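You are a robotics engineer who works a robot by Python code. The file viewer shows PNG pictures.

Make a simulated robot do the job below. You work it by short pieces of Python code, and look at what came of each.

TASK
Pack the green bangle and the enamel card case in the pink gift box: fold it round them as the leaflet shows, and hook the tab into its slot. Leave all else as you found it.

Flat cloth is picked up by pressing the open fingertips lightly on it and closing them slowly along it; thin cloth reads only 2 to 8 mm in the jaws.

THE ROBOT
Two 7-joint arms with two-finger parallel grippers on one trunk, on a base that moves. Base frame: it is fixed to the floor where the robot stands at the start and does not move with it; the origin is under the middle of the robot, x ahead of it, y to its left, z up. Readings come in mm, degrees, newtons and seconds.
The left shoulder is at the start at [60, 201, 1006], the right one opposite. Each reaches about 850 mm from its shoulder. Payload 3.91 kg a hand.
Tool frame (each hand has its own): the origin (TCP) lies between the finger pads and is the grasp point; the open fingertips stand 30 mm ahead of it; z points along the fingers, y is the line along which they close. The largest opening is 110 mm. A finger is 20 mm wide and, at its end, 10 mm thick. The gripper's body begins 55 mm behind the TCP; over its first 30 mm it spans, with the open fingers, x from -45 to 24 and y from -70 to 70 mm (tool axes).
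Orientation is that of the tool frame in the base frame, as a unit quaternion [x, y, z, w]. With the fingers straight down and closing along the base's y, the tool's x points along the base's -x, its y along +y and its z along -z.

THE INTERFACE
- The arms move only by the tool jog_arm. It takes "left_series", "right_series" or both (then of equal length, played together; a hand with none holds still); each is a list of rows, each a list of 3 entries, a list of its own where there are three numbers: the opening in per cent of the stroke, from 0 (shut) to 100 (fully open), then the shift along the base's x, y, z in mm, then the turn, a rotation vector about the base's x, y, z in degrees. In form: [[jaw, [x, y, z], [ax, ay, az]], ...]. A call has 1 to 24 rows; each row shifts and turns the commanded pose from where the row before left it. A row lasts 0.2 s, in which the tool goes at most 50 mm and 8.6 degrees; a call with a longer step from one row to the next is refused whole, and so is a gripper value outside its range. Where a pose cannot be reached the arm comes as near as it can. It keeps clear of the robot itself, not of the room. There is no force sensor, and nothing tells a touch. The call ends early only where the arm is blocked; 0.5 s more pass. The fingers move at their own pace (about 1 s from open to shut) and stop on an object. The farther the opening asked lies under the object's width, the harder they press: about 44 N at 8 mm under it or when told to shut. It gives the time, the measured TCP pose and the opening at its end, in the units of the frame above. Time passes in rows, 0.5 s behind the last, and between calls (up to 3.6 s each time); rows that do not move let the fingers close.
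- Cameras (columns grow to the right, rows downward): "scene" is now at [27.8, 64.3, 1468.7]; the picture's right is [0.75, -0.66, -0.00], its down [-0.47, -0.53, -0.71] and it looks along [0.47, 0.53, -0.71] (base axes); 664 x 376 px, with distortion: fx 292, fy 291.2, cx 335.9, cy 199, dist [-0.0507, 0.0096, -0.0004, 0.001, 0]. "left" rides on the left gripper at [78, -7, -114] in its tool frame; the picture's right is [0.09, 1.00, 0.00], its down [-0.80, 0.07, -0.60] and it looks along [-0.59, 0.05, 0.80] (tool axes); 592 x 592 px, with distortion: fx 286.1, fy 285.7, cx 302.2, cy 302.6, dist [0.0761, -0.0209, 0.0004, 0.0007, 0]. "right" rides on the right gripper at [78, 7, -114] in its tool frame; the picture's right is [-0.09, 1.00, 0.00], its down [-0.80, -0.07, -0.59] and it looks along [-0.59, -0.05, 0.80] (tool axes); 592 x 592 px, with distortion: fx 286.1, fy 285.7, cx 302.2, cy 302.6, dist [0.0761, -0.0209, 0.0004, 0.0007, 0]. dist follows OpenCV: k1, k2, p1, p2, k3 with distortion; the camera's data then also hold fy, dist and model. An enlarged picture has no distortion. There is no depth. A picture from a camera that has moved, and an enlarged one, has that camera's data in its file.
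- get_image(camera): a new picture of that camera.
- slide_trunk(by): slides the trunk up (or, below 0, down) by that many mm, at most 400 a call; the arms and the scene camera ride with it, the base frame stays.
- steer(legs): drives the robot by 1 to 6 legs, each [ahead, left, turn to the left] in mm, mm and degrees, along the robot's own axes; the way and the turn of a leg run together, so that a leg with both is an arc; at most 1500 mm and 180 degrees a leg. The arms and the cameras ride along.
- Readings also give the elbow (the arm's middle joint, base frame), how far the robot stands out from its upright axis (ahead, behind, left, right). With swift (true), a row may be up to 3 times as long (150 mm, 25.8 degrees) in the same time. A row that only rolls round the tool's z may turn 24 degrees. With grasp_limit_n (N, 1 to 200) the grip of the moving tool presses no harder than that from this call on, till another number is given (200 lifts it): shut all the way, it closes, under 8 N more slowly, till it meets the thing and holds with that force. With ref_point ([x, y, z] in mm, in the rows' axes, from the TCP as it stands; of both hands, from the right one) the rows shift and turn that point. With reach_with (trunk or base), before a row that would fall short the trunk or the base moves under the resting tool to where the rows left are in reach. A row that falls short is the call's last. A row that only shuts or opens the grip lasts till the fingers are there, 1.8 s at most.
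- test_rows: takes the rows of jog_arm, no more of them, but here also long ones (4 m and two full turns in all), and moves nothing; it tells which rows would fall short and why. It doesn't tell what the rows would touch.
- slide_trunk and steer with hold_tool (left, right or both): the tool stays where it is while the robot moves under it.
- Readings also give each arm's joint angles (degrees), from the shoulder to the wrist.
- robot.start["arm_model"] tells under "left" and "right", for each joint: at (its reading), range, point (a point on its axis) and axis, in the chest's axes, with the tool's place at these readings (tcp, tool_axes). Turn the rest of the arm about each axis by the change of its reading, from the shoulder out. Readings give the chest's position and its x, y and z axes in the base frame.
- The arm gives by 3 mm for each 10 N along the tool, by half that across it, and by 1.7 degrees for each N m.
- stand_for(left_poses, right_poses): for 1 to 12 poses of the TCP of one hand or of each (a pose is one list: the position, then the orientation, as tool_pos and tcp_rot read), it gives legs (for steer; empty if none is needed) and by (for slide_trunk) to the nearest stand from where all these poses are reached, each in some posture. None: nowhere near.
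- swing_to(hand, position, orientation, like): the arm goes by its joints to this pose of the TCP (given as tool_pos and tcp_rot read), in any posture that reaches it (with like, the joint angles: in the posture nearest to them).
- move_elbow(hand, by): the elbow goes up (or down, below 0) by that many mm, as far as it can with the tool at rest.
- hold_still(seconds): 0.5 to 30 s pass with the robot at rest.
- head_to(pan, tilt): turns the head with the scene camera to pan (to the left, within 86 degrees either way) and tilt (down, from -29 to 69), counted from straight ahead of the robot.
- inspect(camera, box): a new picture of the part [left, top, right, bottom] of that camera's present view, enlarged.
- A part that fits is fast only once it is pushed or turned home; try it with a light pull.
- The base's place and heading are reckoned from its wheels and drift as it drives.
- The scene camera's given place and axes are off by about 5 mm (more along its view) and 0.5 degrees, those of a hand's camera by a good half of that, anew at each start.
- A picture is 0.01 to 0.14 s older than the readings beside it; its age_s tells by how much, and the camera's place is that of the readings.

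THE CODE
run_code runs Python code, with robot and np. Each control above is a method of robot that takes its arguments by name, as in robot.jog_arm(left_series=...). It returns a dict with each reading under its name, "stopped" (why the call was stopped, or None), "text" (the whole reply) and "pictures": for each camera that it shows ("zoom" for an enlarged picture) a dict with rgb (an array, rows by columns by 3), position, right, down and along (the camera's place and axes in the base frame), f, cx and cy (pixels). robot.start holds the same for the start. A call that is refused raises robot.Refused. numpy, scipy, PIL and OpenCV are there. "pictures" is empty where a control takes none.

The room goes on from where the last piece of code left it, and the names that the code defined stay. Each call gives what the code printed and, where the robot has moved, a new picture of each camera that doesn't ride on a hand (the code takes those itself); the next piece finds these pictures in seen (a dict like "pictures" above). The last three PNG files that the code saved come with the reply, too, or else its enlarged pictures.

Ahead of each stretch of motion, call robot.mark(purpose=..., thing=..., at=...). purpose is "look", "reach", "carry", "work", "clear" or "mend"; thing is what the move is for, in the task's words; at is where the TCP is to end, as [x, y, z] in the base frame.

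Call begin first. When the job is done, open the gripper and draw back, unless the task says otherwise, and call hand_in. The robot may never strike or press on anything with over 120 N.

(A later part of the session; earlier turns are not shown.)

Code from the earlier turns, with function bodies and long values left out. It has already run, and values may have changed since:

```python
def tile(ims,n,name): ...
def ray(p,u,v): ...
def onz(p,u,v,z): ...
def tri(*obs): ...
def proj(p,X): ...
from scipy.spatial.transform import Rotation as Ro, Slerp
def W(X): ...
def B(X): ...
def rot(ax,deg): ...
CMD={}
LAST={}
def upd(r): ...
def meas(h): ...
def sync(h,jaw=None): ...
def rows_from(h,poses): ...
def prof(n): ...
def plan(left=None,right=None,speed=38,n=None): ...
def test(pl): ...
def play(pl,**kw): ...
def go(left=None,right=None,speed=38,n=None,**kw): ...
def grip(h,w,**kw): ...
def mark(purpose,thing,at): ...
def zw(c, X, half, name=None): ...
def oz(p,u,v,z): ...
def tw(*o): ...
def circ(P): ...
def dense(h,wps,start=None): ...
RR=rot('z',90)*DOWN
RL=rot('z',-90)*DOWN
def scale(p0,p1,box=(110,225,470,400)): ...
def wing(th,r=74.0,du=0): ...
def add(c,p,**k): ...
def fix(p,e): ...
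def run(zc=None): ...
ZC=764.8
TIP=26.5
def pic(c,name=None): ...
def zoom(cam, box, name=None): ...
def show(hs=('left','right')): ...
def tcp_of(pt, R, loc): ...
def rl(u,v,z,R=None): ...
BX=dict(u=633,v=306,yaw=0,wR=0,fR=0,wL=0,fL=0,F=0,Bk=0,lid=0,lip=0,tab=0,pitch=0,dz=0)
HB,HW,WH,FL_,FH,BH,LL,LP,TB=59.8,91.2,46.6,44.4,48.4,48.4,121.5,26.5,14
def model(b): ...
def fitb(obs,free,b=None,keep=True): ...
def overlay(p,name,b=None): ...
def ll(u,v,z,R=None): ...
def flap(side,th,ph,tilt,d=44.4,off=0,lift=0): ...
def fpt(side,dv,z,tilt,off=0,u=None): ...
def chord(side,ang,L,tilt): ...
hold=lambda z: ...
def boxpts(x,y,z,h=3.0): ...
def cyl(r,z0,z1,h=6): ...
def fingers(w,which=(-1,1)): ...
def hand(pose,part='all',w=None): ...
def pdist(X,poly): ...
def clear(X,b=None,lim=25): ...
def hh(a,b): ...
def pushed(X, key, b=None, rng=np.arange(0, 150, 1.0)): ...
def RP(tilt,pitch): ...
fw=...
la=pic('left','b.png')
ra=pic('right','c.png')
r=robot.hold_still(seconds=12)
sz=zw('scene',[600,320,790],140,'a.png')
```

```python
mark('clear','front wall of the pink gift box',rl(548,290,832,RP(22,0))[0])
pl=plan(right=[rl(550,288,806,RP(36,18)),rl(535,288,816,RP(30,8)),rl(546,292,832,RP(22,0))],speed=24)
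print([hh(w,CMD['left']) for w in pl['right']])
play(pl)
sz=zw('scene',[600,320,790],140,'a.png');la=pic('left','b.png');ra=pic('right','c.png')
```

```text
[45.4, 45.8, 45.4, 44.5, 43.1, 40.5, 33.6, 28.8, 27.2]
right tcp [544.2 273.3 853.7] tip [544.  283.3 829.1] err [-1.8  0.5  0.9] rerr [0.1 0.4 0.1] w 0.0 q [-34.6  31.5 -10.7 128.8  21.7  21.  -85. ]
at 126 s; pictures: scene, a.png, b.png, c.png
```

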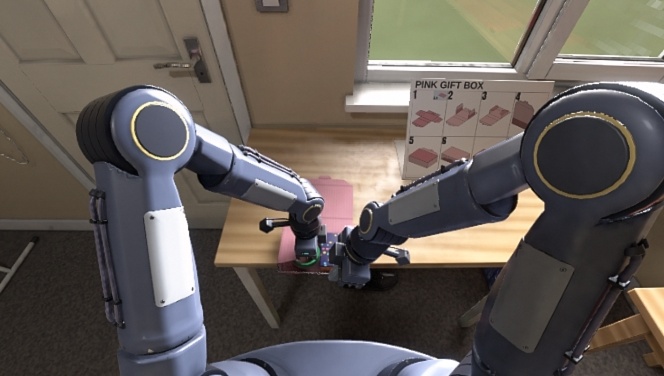

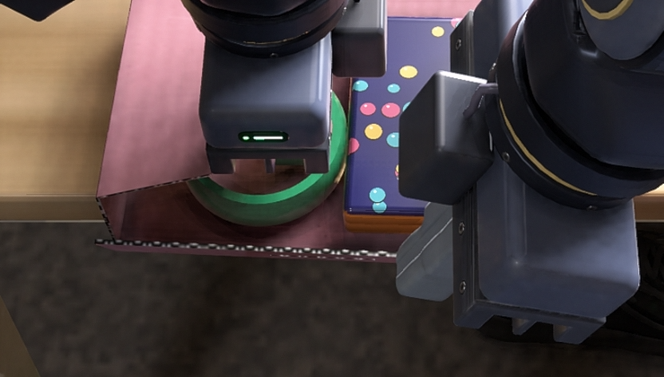

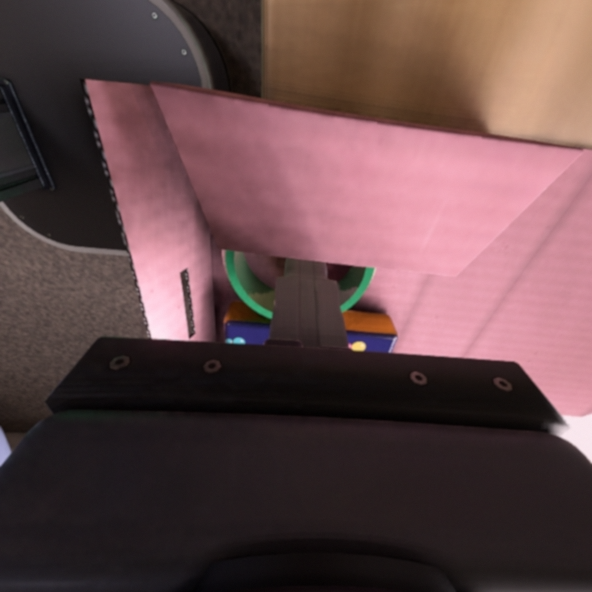

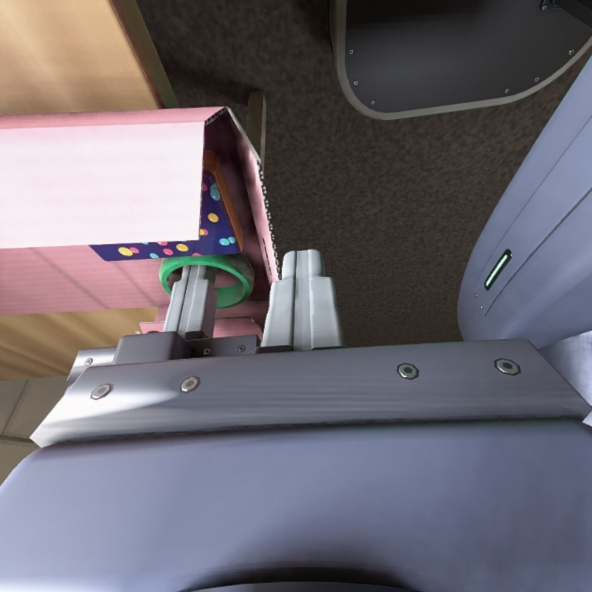

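```python
b1=fitb([(sz,dict(fL=(96,242),wL=(96,198))),(la,dict(fL=(83,79),wL=(151,84),wLb=(584,150),tL=(221,248),tLb=(455,276))),(ra,dict(bFR=(227,107),wR=(203,122),tR=(198,240),fR=(260,162)))],['u','v','yaw','wR','fR','wL','fL','F'],{**BX,'F':70})
print({k:model(BX)[k] for k in ['fL','fR','bFL','bFR','bBL','kL','lidL']})
```

```text
{'u': 640.5, 'v': 319.9, 'yaw': -3.0, 'wR': 72.2, 'fR': 78.7, 'wL': 88.3, 'fL': 96.1, 'F': 69.0} rms 0.83
{'fL': array([568.3, 415. , 810. ]), 'fR': array([558.7, 232.9, 810. ]), 'bFL': array([585.7, 414.1, 764.8]), 'bFR': array([576. , 232. , 764.8]), 'bBL': array([705.1, 407.8, 764.8]), 'kL': array([753.4, 405.2, 764.8]), 'lidL': array([874.7, 398.8, 764.8])}
at 126 s; pictures: none, as the robot has not moved
```

```python
def LP_(tilt,pitch):
    R=rot('x',-tilt)*RL*rot('x',abs(pitch))
    return R if (R.apply([0,0,1])[0]>=0)==(pitch>=0) else rot('x',-tilt)*RL*rot('x',-abs(pitch))
LOW=[10,0,TIP]
def rlow(u,v,z,R): return (tcp_of([u,v,z],R,LOW),R,0)
mark('reach','lid of the pink gift box',ll(822,424,781,LP_(42,0))[0])
pl=plan(left=[([631,345,825],RL,0),([636,349,862],RL,0),([700,420,880],LP_(15,0),0),ll(805,440,815,LP_(40,0)),ll(822,424,781,LP_(42,0))],right=[rlow(563,280,816,RP(20,0))],speed=30)
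print([hh(a,b) for a,b in zip(pl['left'],pl['right'])][:6]);print([clear(hand(a),lim=10) for a in pl['left']])
test(pl)
```

```text
[23.9, 24.4, 28.0, 41.3, 66.5, 100.5]
[{'base': 6.3, 'table': 7.8}, {}, {}, {}, {}, {}, {}, {}, {}, {}, {}, {}, {}, {'table': 4.3}]
every row is in reach
at 126 s; pictures: scene
```

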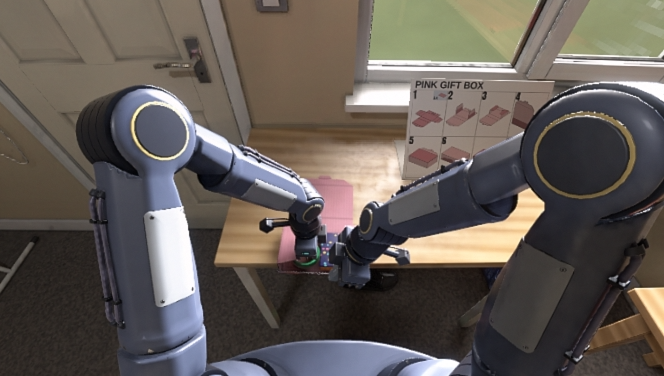

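```python
play(pl)
mark('work','pink gift box, tipped to lift the lid',rlow(553,280,796,RP(20,0))[0])
go(right=[rlow(563,280,809,RP(20,0)),rlow(558,280,802.5,RP(20,0)),rlow(553,280,796,RP(20,0))],n=6)
sz=zw('scene',[720,330,790],260,'a.png');la=pic('left','b.png');ra=pic('right','c.png')
```

```text
left tcp [823.4 448.  795.4] tip [823.4 430.2 775.8] err [ 1.4 -1.1  1.4] rerr [-0.2 -0.  -0.1] w 0.1 q [ 27.4  63.4  29.6  67.1  -5.5  57.8 -98.9]
right tcp [560.  279.4 843.8] tip [559.9 288.5 818.9] err [-3.  -0.9 -0.5] rerr [ 0.1  0.1 -0.2] w 0.0 q [-36.6  35.  -12.5 125.3  20.1  21.5 -82.7]
right tcp [550.5 280.5 824. ] tip [550.4 289.6 799.1] err [-2.5  0.1 -0.3] rerr [0.1 0.2 0. ] w 0.0 q [-33.8  37.9  -9.5 127.3  21.4  16.3 -84.4]
at 131 s; pictures: scene, a.png, b.png, c.png
```

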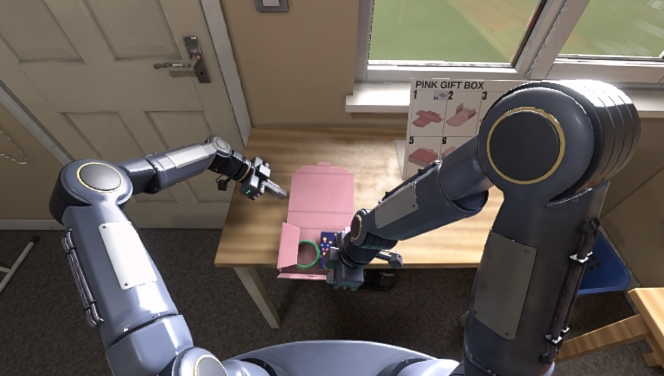

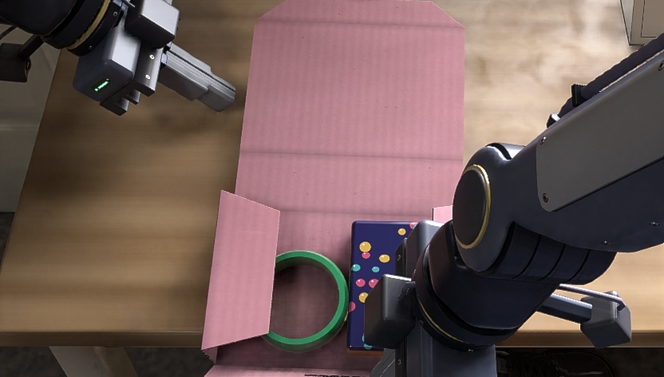

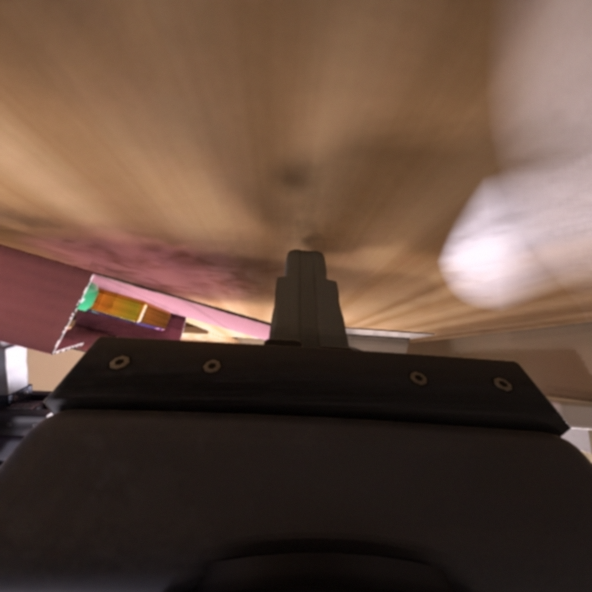

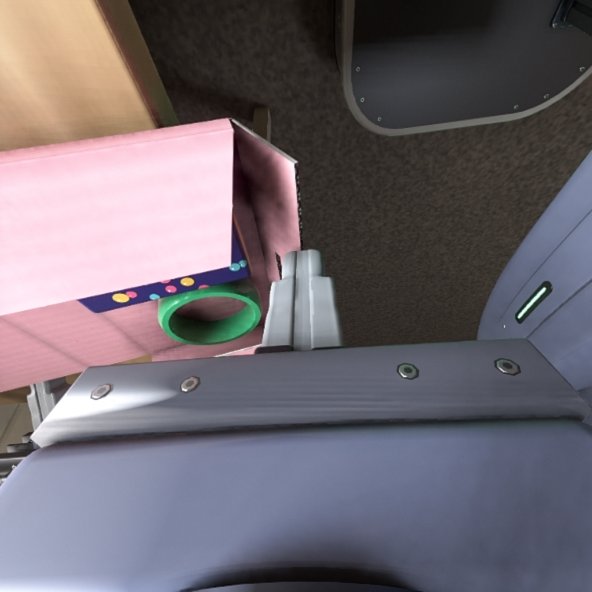

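```python
b1=fitb([(sz,dict(kL=(240,149),lidL=(254,20),lidR=(464,27),kR=(463,158),wLb=(220,190),tLb=(279,210),tL=(269,333),wL=(202,350))),(la,dict(bBL=(92,275),wLb=(54,351))),(ra,dict(bFR=(231,119),fR=(297,163),tR=(231,265)))],['u','v','yaw','pitch','dz','F','Bk','lid'],{**BX,'pitch':10,'dz':5},keep=False)
P=model(b1);print(P['kL'],P['lidL'],P['bBL'])
print(clear(hand(ll(822,380,780,LP_(42,0))),b1))
```

```text
{'u': 641.3, 'v': 321.1, 'yaw': -2.2, 'pitch': 13.8, 'dz': 6.6, 'F': 62.8, 'Bk': 7.2, 'lid': -8.5} rms 1.11
[748.  408.2 803.1] [866.5 403.6 829.4] [702.9 410.  785.7]
{'lid': 2.6, 'table': 3.3}
at 131 s; pictures: none, as the robot has not moved
```

```python
def press_pose(u,v,z,R):
    X=R.apply(fingers(0));return (np.array([u,v,z])-np.r_[R.apply([0,0,TIP])[:2],X[:,2].min()],R,0)
RHo=RP(5,33)
mark('reach','lid of the pink gift box',ll(828,378,792,LP_(46,0))[0])
go(left=[ll(826,395,785,LP_(43,0)),ll(828,378,792,LP_(46,0))],n=4)
pl=plan(right=[rlow(558,280,815,RP(20,0)),press_pose(585,286,832,RP(14,12)),press_pose(632,287,818,RP(7,28)),press_pose(643,287,794,RHo)],speed=28)
pl['right']+=[press_pose(643,287,786,RHo),press_pose(643,287,780,RHo)]
print([clear(hand(a),lim=10) for a in pl['right']],hh(pl['right'][-1],CMD['left']));test(pl)
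sz=zw('scene',[720,330,790],260,'a.png')
```

```text
left tcp [828.4 403.2 806.5] tip [828.4 384.1 788.1] err [ 0.4 -0.8  3.3] rerr [-0.1 -0.2 -0.2] w 0.1 q [ 25.   65.3  31.8  67.   -3.5  55.8 -97.5]
[{'F': 0.7}, {}, {}, {}, {}, {}, {}, {}, {}, {}, {}] 164.7
every row is in reach
at 132 s; pictures: scene, a.png
```

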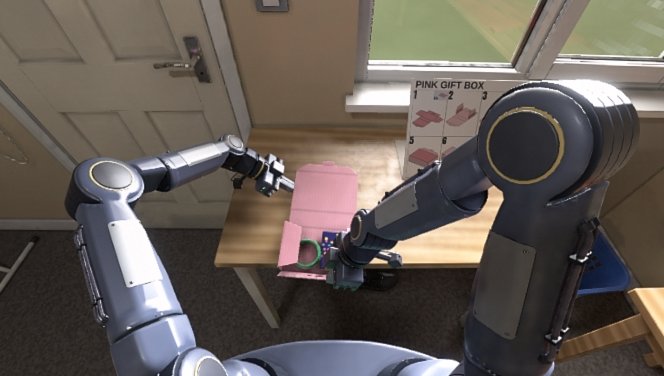

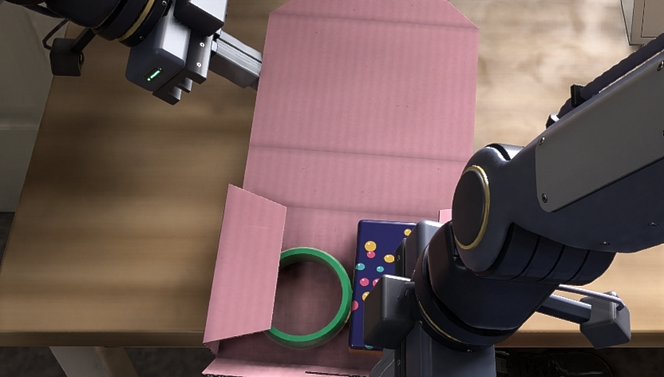

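```python
go(left=[ll(828,372,803,LP_(60,0))],n=4)
mark('reach','base of the pink gift box',press_pose(643,285,780,RHo)[0])
pl=plan(right=[rlow(558,280,815,RP(20,0)),press_pose(585,286,834,RP(14,12)),press_pose(632,285,820,RP(7,28)),press_pose(643,285,804,RHo)],speed=28)
play(pl)
sz=zw('scene',[720,330,790],260,'a.png');ra=pic('right','b.png')
```

```text
left tcp [826.8 399.7 810.5] tip [826.6 376.7 797.2] err [-1.2 -0.3  2.9] rerr [ 0.1  0.  -0.3] w 0.1 q [  31.3   71.3   38.8   64.     2.5   60.2 -104.8]
right tcp [627.  282.5 833.9] tip [641.4 284.5 811.7] err [-1.6 -0.6  1.5] rerr [ 0.2  0.2 -0.1] w 0.0 q [-72.8  53.9 -40.8 127.2  14.3  -6.5 -59.3]
at 136 s; pictures: scene, a.png, b.png
```

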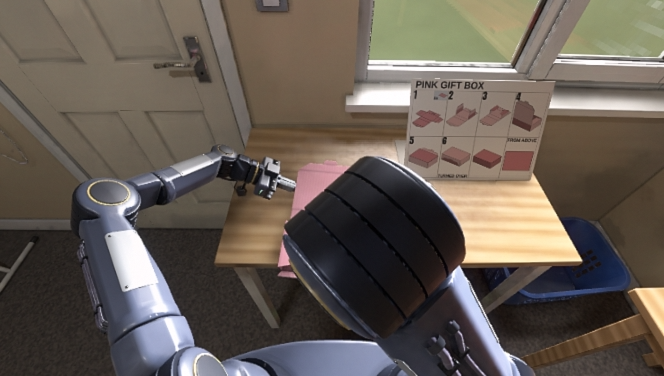

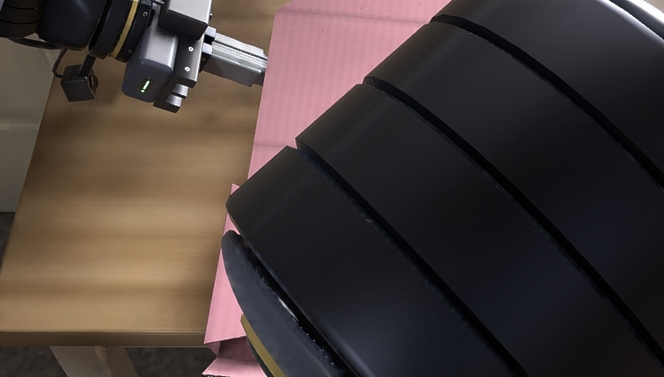

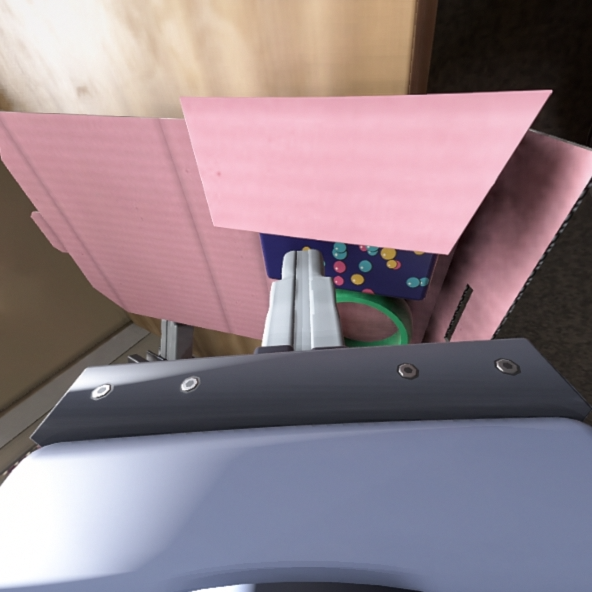

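```python
b1=fitb([(sz,dict(lidL=(277,11),wL=(203,342),fL=(201,374),wLb=(233,184))),(ra,dict(wR=(551,90),wRb=(180,97),tR=(448,254),tRb=(214,226),kR=(160,118),lidL=(127,312),kL=(229,332)))],['u','v','yaw','pitch','dz','F','Bk','lid'],{**BX,'pitch':10,'dz':5},keep=False)
P=model(b1);print(P['kL'],P['lidL'],P['bBL'],P['tR'],LAST['right_elbow'])
print('case',[oz(ra,*a,z) for a,z in [((421,300),783),((267,278),803)]])
```

```text
{'u': 640.7, 'v': 316.3, 'yaw': -6.7, 'pitch': 15.2, 'dz': 5.6, 'F': 65.9, 'Bk': 3.0, 'lid': -1.2} rms 1.21
[754.3 394.8 801.1] [869.7 381.3 836.6] [708.6 400.1 786. ] [572.3 257.3 822.1] [138.4, 431.4, 1282.9]
case [array([585.7, 311.9, 783. ]), array([681.2, 307.8, 803. ])]
at 136 s; pictures: none, as the robot has not moved
```

```python
BX.update(u=641.5,v=316.3,yaw=-6.7,F=68)
def loc(x,y,z,b=None):
    b=b or BX; return np.array([b['u'],b['v'],ZC])+rot('z',b['yaw']).apply([x,y,z])
def lidpush(th,r=125,tilt=60,ins=33,dl=15):
    a=np.radians(th);R=rot('z',BX['yaw'])*LP_(tilt,0)
    A=loc(HB+r*np.cos(a)+dl*np.sin(a),HW,r*np.sin(a)-dl*np.cos(a))
    return (A+R.apply([0,0,ins-TIP]),R,0)
hp=press_pose(648,285,780,RHo)
print(clear(hand(press_pose(646,285,786,RHo)),{**BX,'Bk':90,'lid':20}),hh(hp,lidpush(100)),CMD['left'][0],lidpush(25)[0])
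print([clear(hand(lidpush(t)),{**BX,'Bk':t-5,'lid':8},lim=12) for t in (30,60,96)])
mark('reach','base of the pink gift box',hp[0])
go(right=[press_pose(645,285,792,RHo),hp],n=5)
pl=plan(left=[lidpush(t) for t in (32,45,60,75,88,96)],speed=20);test(pl)
mark('work','back wall of the pink gift box',pl['left'][-1][0])
play(pl)
ra=pic('right','a.png');la=pic('left','b.png')
```

```text
{'base': 21.2, 'fR': 13.1, 'F': 16.1, 'lid': 3.1, 'lip': 10.0, 'tab': 18.9, 'table': 22.7} 75.5 [828.  399.9 807.6] [829.7 380.4 800.8]
[{'lid': 0.1, 'table': 11.9}, {'lid': 0.0}, {'lid': 0.0}]
right tcp [633.6 282.1 814.8] tip [648.2 284.1 792.8] err [ 0.  -0.9  6.4] rerr [ 0.2 -0.5 -0.1] w 0.0 q [-69.7  57.4 -38.3 126.2  14.2 -10.4 -58.5]
every row is in reach
STOPPED stopped in row 11 (right hand): the arm was blocked; the commanded pose is now the measured one
time: 139.7
left_tool_pos: [330.4, 747.0, 888.3]
left_tcp_rot: [0.43, 0.75, -0.246, 0.438]
left_grip_width: 0.1
left_joint angles: [40.2, 53.3, 44.6, 92.2, 5.5, 55.9, -105.3]
left_elbow: [-35.7, 872.3, 1139.5]
right_tool_pos: [330.5, 607.6, 819.1]
right_tcp_rot: [0.853, -0.433, 0.094, -0.276]
right_grip_width: 13.0
right_joint angles: [-71.3, 57.1, -39.5, 126.3, 14.4, -9.2, -58.7]
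right_elbow: [141.6, 444.3, 1272.6]
left joints allow a turn about the tool's z of: [110.0, -310.0]
trunk travel left (down, up): [-450.0, 140.0]
robot x, y, heading: [12.6, 364.0, 37.1]
stands out: [553.0, 287.0, 518.0, 292.0]
chest position: [12.1, 366.4, 1005.9]
chest axes: [[0.7982, 0.6024, -0.0013], [-0.6024, 0.7982, -0.0012], [0.0003, 0.0017, 1.0]]
head pan, tilt: [-0.1, 52.1]
stopped in row 11 (right hand): the arm was blocked; the commanded pose is now the measured one
left tcp [714.8 395.2 888.3] tip [712.3 372.4 875.2] err [2.1 1.2 0.9] rerr [-0.4 -0.4  0.1] w 0.1 q [  40.2   53.3   44.6   92.2    5.5   55.9 -105.3]
at 140 s; pictures: scene, a.png, b.png
```

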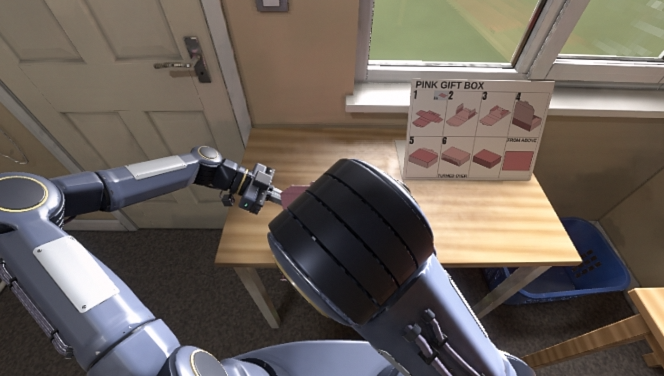

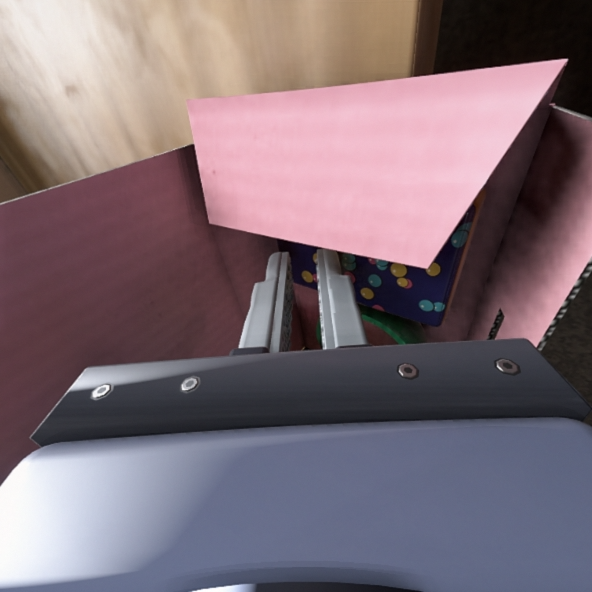

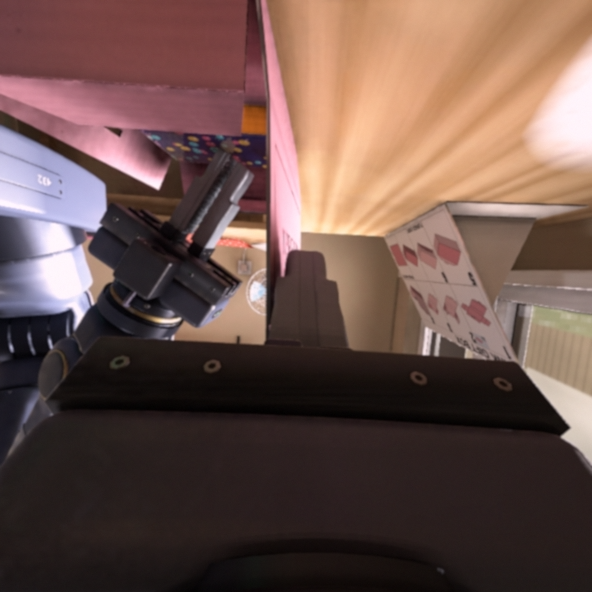

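```python
sync('right',13);sync('left',0);show()
z1=zoom('left',[80,60,330,310],'a.png');z2=zoom('right',[220,160,520,400],'b.png');z3=zoom('scene',[220,150,360,290],'c.png')
```

```text
left tcp [714.8 395.2 888.3] tip [712.3 372.4 875.2] err [0. 0. 0.] rerr [0. 0. 0.] w 0.1 q [  40.2   53.3   44.6   92.2    5.5   55.9 -105.3]
right tcp [630.6 284.2 819.1] tip [645.3 286.  797.1] err [0. 0. 0.] rerr [0. 0. 0.] w 13.0 q [-71.3  57.1 -39.5 126.3  14.4  -9.2 -58.7]
at 140 s; pictures: a.png, b.png, c.png
```

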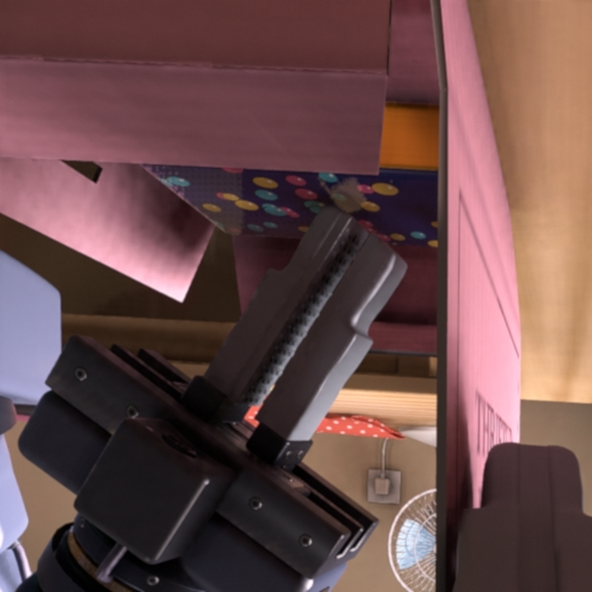

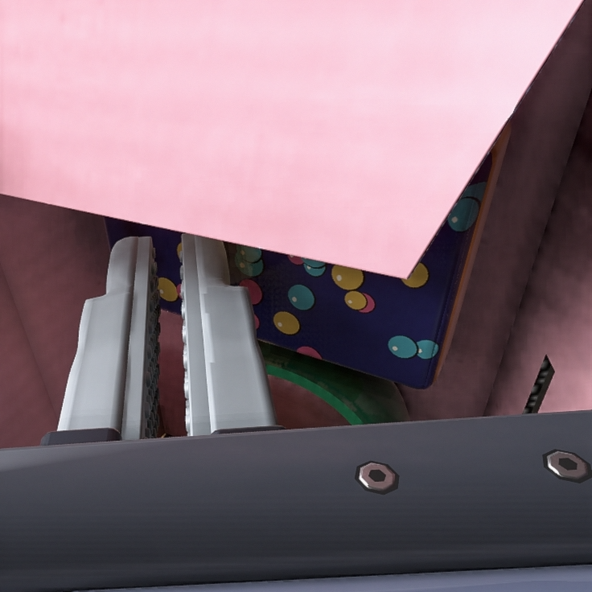

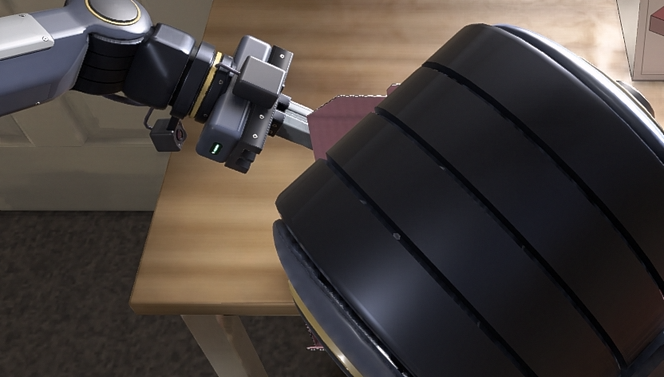

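```python
b1=fitb([(ra,dict(wR=(568,58),wRb=(187,101),tR=(431,267),tRb=(208,223),bFR=(553,104))),(la,dict(wLb=(245,91),tLb=(240,135),fR=(161,189),kL=(267,97))),(z3,dict(lidL=(308,118),fL=(308,348)))],['u','v','yaw','pitch','dz','F','Bk','lid','wR','fR'],{**BX,'yaw':5,'Bk':80,'lid':5},keep=False)
P=model(b1);print({k:P[k] for k in ['bFL','bFR','bBL','bBR','kL','lidL']})
overlay(ra,'a.png',b1);overlay(la,'b.png',b1)
```

```text
{'u': 623.3, 'v': 314.5, 'yaw': -1.0, 'pitch': 1.0, 'dz': -2.8, 'F': 69.4, 'Bk': 79.1, 'lid': 5.3, 'wR': 73.3, 'fR': 79.0} rms 0.72
{'bFL': array([565.2, 406.8, 760.9]), 'bFR': array([561.9, 224.4, 760.9]), 'bBL': array([684.7, 404.7, 763. ]), 'bBR': array([681.5, 222.3, 763. ]), 'kL': array([693. , 404.5, 810.7]), 'lidL': array([702.7, 404.3, 931.8])}
at 140 s; pictures: a.png, b.png
```

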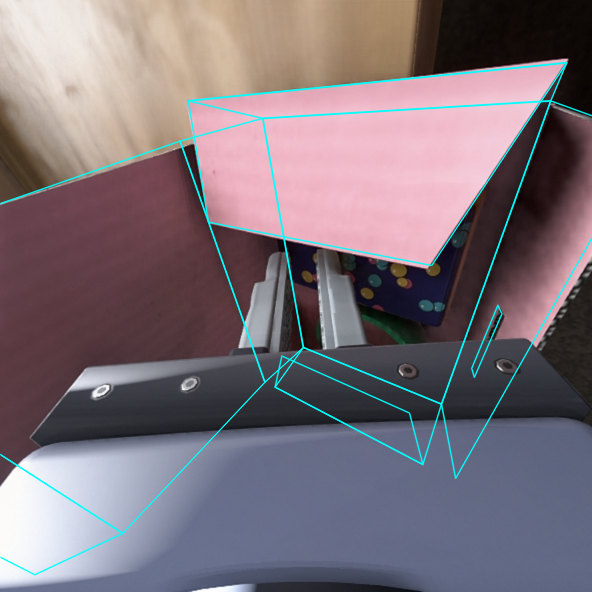

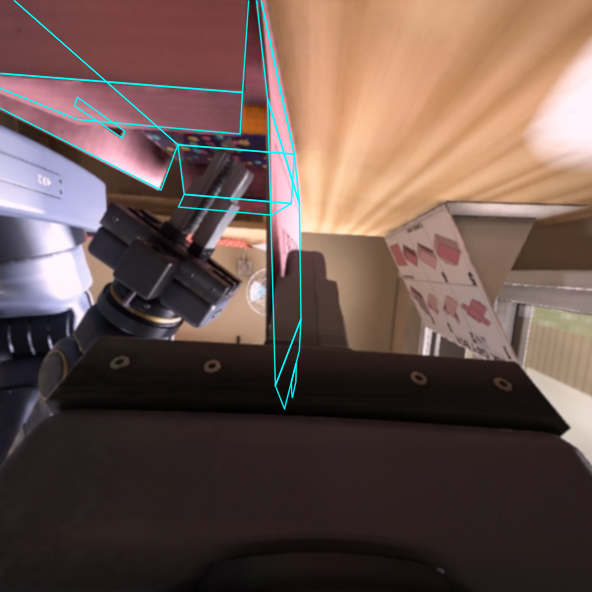

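```python
BX.update(u=623.3,v=314.5,yaw=-1.0,F=69,Bk=45,lid=2,wR=73,fR=80)
CMD['left'][0]=CMD['left'][0]+[0.5,0.5,-1.2]
def wallgrip(F,w,r=27,y=-8,tilt=30,b=None):
    b=b or BX;a=np.radians(F);R=rot('z',b['yaw'])*rot('y',-(90-F))*rot('x',tilt)*RR
    X=loc(-HB-r*np.cos(a)-0.7*np.sin(a),y,r*np.sin(a),b)
    return (tcp_of(X,R,[0,0,TIP])+[1.8,0.5,-0.8],R,w)
print(wallgrip(72,30)[1].apply([0,0,1]))
mark('mend','lid of the pink gift box',lidpush(48)[0])
go(left=[lidpush(72),lidpush(60),lidpush(48)],speed=18)
la=pic('left','a.png');ra=pic('right','b.png')
pl=plan(right=[(CMD['right'][0]+[-8,2,22],RP(10,28),13),(wallgrip(72,32,r=72,y=-22)[0]+[25,0,4],RP(22,20),32),wallgrip(72,32,r=66,y=-24),wallgrip(72,32,r=31)],speed=22)
print([clear(hand(a),lim=8) for a in pl['right']]);test(pl)
```

```text
[ 0.3  0.5 -0.8]
left tcp [778.7 396.4 845.9] tip [778.2 373.5 832.7] err [-0.6 -0.9  1.5] rerr [-0.1 -0.1 -0.3] w 0.1 q [  35.7   62.4   41.    79.4    4.    55.  -104.3]
[{}, {}, {}, {}, {}, {}, {}, {}, {}, {}, {}]
every row is in reach
at 142 s; pictures: scene, a.png, b.png
```

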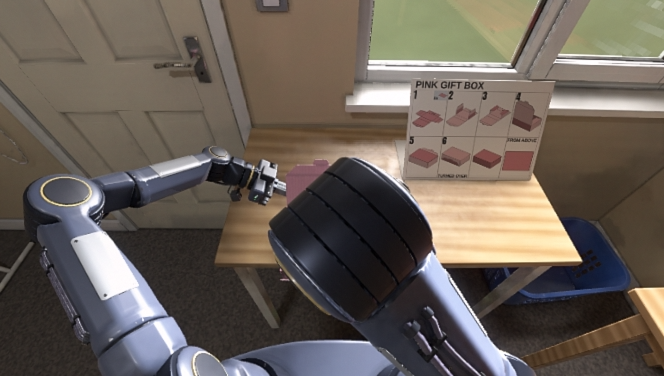

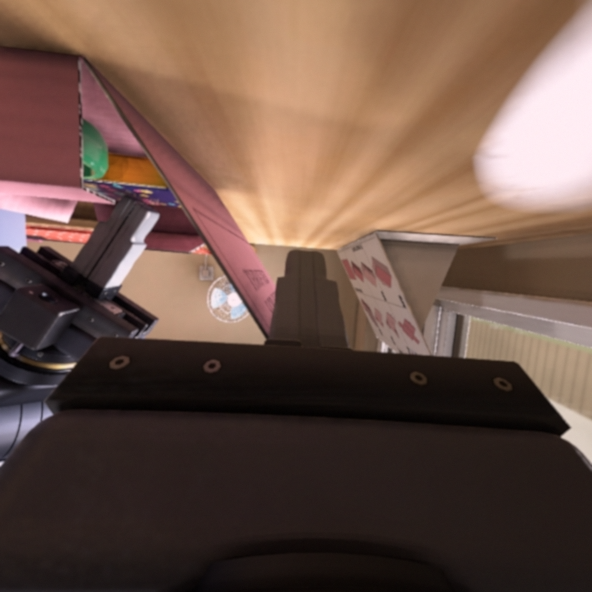

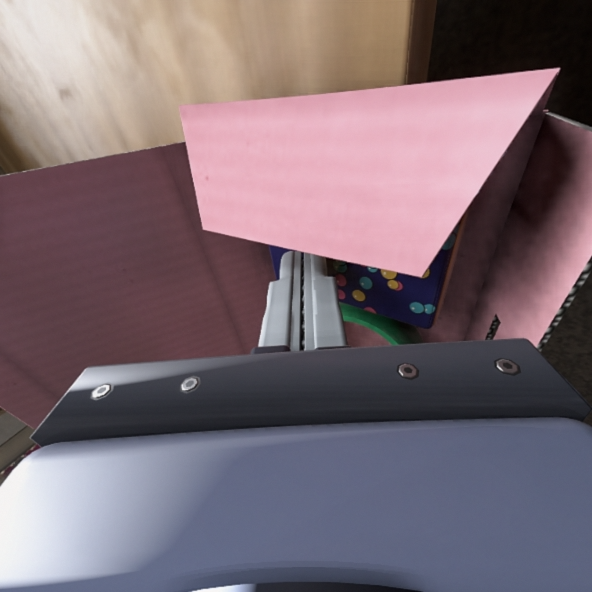

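```python
b1=fitb([(ra,dict(wR=(560,68),wRb=(180,105),tR=(421,277),tRb=(202,230),bFR=(546,111))),(la,dict(wLb=(82,180),bBL=(80,56),kL=(152,157)))],['u','v','yaw','Bk','wR','fR'])
print(LAST['right_grip_width']);show()
mark('mend','front wall of the pink gift box',wallgrip(72,32,r=31)[0])
pl=plan(right=[(CMD['right'][0]+[-8,2,22],RP(10,28),32),(wallgrip(72,32,r=72,y=-22)[0]+[25,0,4],RP(22,20),32),wallgrip(72,32,r=60,y=-22)],speed=22)
play(pl,grasp_limit_n=200)
ra=pic('right','a.png');sz=zw('scene',[600,320,790],160,'b.png')
```

```text
{'u': 622.6, 'v': 316.4, 'yaw': -0.7, 'Bk': 46.8, 'wR': 70.8, 'fR': 82.4} rms 2.58
0.0
left tcp [778.7 396.4 845.9] tip [778.2 373.5 832.7] err [-0.6 -0.9  1.5] rerr [-0.1 -0.1 -0.3] w 0.1 q [  35.7   62.4   41.    79.4    4.    55.  -104.3]
right tcp [630.1 283.4 814.2] tip [644.5 285.2 792.1] err [-0.5 -0.7 -4.9] rerr [ 0.   0.6 -0.1] w 0.0 q [-70.8  57.4 -39.1 126.4  14.3  -9.4 -58.6]
right tcp [539.2 282.1 838.1] tip [546.3 295.3 816.3] err [ 1.3 -0.6 -4.8] rerr [0.2 0.4 0. ] w 32.0 q [-25.3  34.1   0.6 141.7 -10.1 -14.9 -61.1]
at 144 s; pictures: scene, a.png, b.png
```

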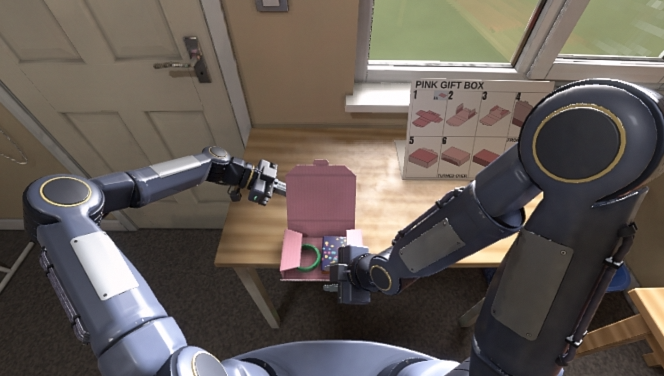

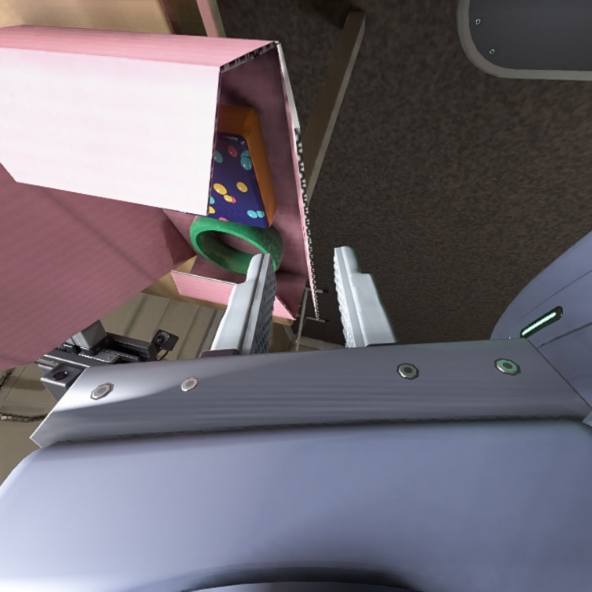

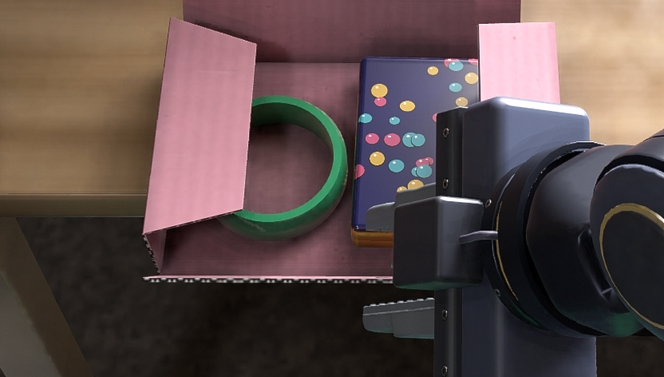

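```python
CMD['right'][0]=meas('right')[0]-[-1.8,-0.5,0.8]
b1=fitb([(ra,dict(wR=(219,67),tR=(207,215),tRb=(17,181),bFR=(277,42),fL=(317,319))),(sz,dict(fL=(143,280),wL=(143,233),wLb=(171,17),tLb=(256,44),tL=(243,209),tRb=(479,24),wRb=(554,22)))],['u','v','yaw','F','wR','fR','wL','fL'])
g=wallgrip(BX['F'],32,r=30)
print(clear(hand(g),lim=12))
mark('reach','front wall of the pink gift box',g[0])
go(right=[g],n=4)
grip('right',0,grasp_limit_n=200)
ra=pic('right','a.png');sz=zw('scene',[600,320,790],160,'b.png')
```

```text
{'u': 625.3, 'v': 312.9, 'yaw': -0.6, 'F': 63.7, 'wR': 72.8, 'fR': 83.5, 'wL': 86.2, 'fL': 97.1} rms 1.18
{}
right tcp [539.5 291.7 812.4] tip [549.6 304.9 791.8] err [-3.4 -1.4  1. ] rerr [0.1 0.6 0.1] w 32.0 q [-32.9  44.7  -5.4 143.8  -5.3 -34.1 -65.8]
right tcp [539.1 291.5 812.5] tip [549.3 304.6 791.9] err [-3.8 -1.6  1.1] rerr [-0.   0.2  0.1] w 0.6 q [-33.3  44.9  -5.6 144.   -4.9 -34.6 -66.1]
at 146 s; pictures: scene, a.png, b.png
```

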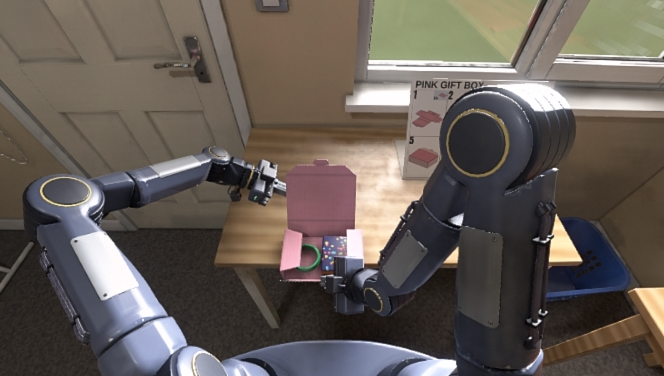

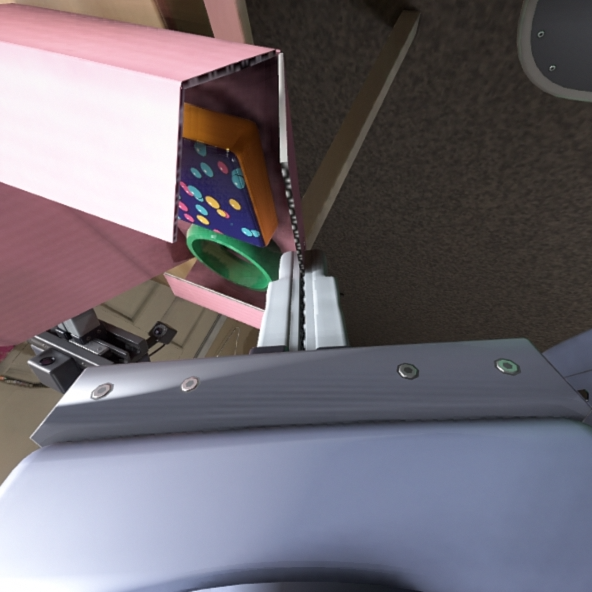

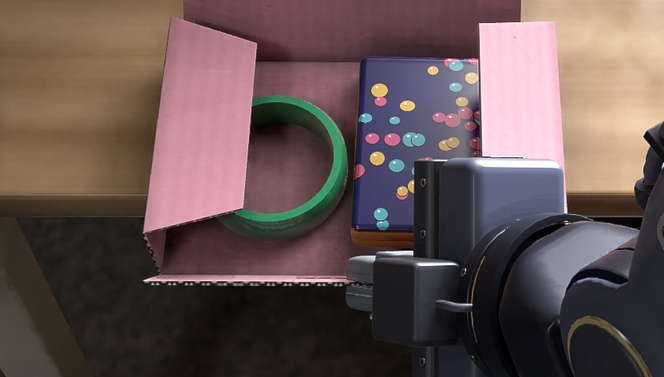

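```python
def about(pose,pt,axis,deg,shift=(0,0,0)):
    Q=Ro.from_rotvec(np.radians(deg)*np.array(axis)/np.linalg.norm(axis))
    return (np.array(pt)+Q.apply(np.array(pose[0])-pt)+shift,Q*pose[1],pose[2])
cr=loc(-HB,0,-0.5)+[-1.0,0,0]; ax=rot('z',BX['yaw']).apply([0,1,0])
g0=tuple(CMD['right']);dF=88.5-BX['F']
wr=[about(g0,cr,ax,dF*k,(47*k,0,0.3*k)) for k in (0.25,0.5,0.75,1)]
l0=tuple(CMD['left'])
mark('mend','pink gift box, slid back on the table',wr[-1][0])
go(right=wr,left=[(l0[0]+[47,0,0],l0[1],0)],n=8)
BX.update(u=BX['u']+46,F=88)
ra=pic('right','a.png');sz=zw('scene',[690,320,800],200,'b.png');la=pic('left','c.png')
```

```text
left tcp [825.5 395.5 845.3] tip [825.  372.5 832.1] err [-0.9 -1.9  0.9] rerr [-0.  -0.1 -0.2] w 0.1 q [  30.5   67.3   39.8   65.7    3.2   61.7 -102.4]
right tcp [609.  290.  819.3] tip [609.6 303.3 796.4] err [-2.7 -2.9  3. ] rerr [0.1 0.5 0.1] w 0.6 q [ -0.9  44.1  19.7 119.  -16.1  15.5 -60. ]
at 148 s; pictures: scene, a.png, b.png, c.png
```

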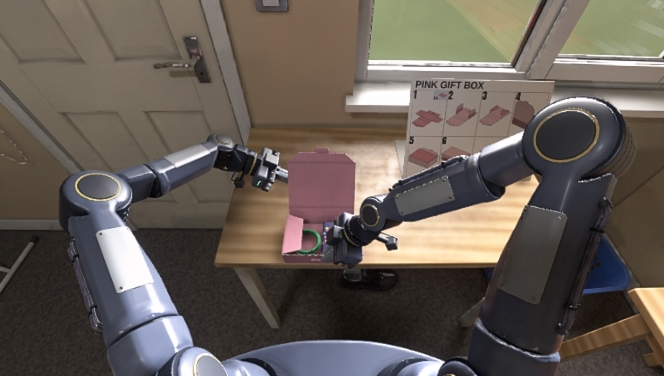

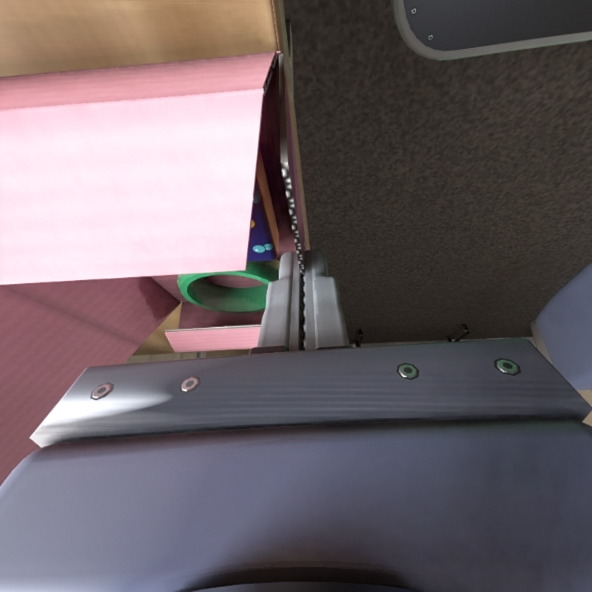

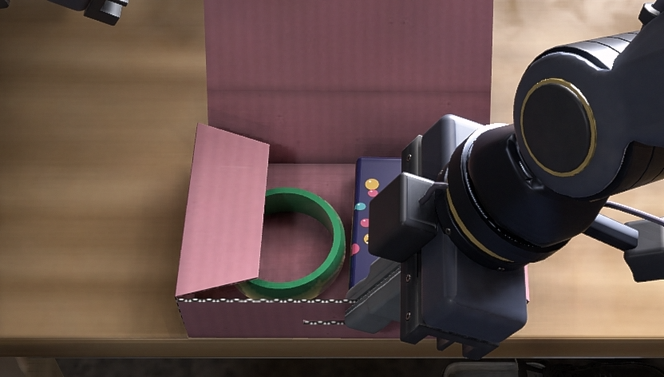

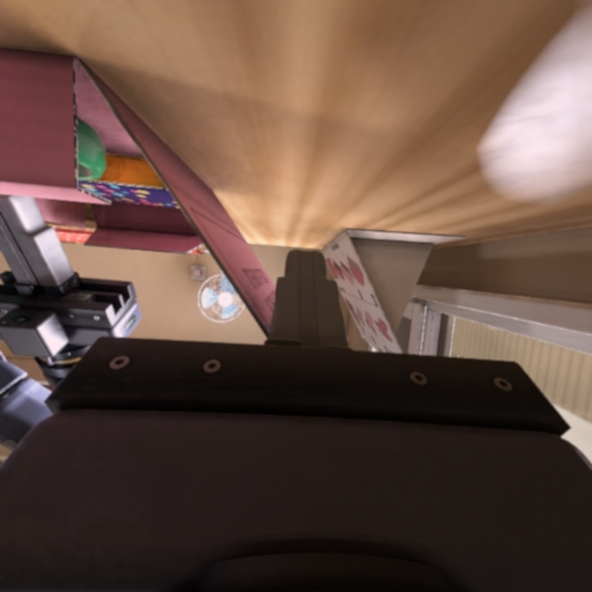

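```python
b1=fitb([(ra,dict(wR=(263,88),tR=(246,270),bFR=(277,52),fR=(284,165))),(sz,dict(fL=(177,299),bFL=(188,336),wLb=(197,123),tLb=(270,145),tL=(259,277),kL=(207,90),kR=(492,93),slotL=(304,325))),(la,dict(wLb=(78,187),bBL=(75,57),kL=(148,158)))],['u','v','yaw','F','wR','fR','wL','fL','Bk'])
pl=plan(left=[lidpush(t,r=120) for t in (60,75,86,94)],speed=18)
print(hh(pl['left'][-1],CMD['right']),clear(hand(CMD['right']),{**BX,'Bk':90,'lid':12}))
mark('work','back wall of the pink gift box',pl['left'][-1][0])
play(pl)
sz=zw('scene',[690,320,830],200,'b.png');la=pic('left','c.png')
```

```text
{'u': 669.5, 'v': 315.4, 'yaw': -0.1, 'F': 88.2, 'wR': 70.8, 'fR': 80.6, 'wL': 90.5, 'fL': 89.9, 'Bk': 48.1} rms 1.65
98.8 {'base': 23.5, 'fR': 18.1, 'F': 0.2, 'table': 25.0}
left tcp [734.8 399.6 883.3] tip [734.8 376.7 870. ] err [-1.1 -1.2  1. ] rerr [ 0.1 -0.1 -0.2] w 0.1 q [  40.8   53.6   44.3   91.9    6.6   51.  -103.2]
at 150 s; pictures: scene, b.png, c.png
```

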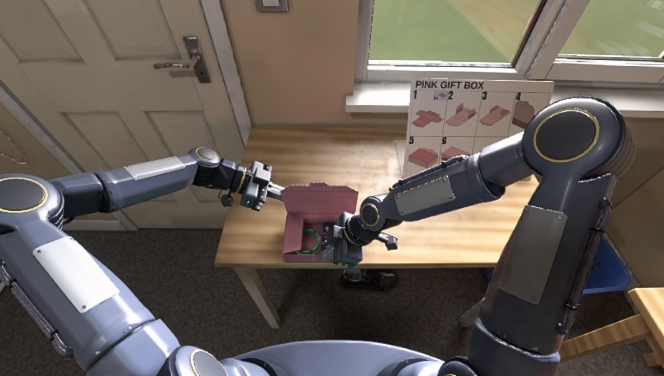

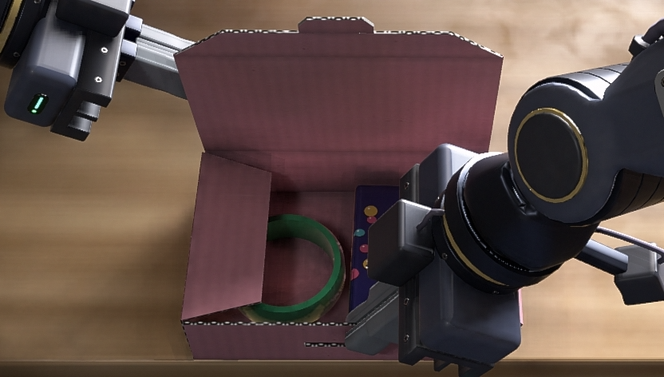

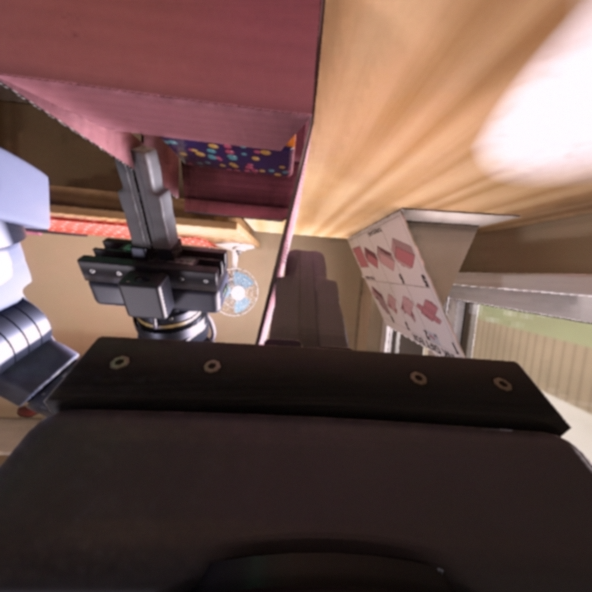

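```python
b1=fitb([(sz,dict(fL=(182,322),bFL=(193,358),wLb=(203,152),tLb=(272,172),tL=(261,301),lidL=(175,56),lidR=(503,57),lipL=(222,32),lipR=(453,32),tipL=(309,18),tipR=(364,18))),(la,dict(wLb=(310,113),tLb=(282,151)))],['u','v','yaw','F','wL','fL','Bk','lid','lip','pitch'],{**BX,'Bk':90,'lid':5},keep=False)
overlay(sz,'a.png',b1)
r=robot.hold_still(seconds=20);upd(r);show()
sz=zw('scene',[690,320,830],200,'b.png');la=pic('left','c.png')
```

```text
{'u': 671.4, 'v': 314.9, 'yaw': -0.2, 'F': 87.6, 'wL': 89.2, 'fL': 93.2, 'Bk': 87.9, 'lid': 12.4, 'lip': -0.8, 'pitch': 0.1} rms 0.64
left tcp [734.9 400.2 883.6] tip [734.8 377.3 870.3] err [-1.  -0.7  1.3] rerr [ 0.1 -0.1 -0.3] w 0.1 q [  40.8   53.6   44.3   91.8    6.6   51.1 -103.2]
right tcp [609.3 289.9 819.3] tip [609.7 303.2 796.4] err [-2.4 -2.9  3. ] rerr [0.2 0.5 0.3] w 0.6 q [ -0.8  44.1  19.7 118.9 -16.1  15.6 -60.1]
at 170 s; pictures: scene, a.png, b.png, c.png
```

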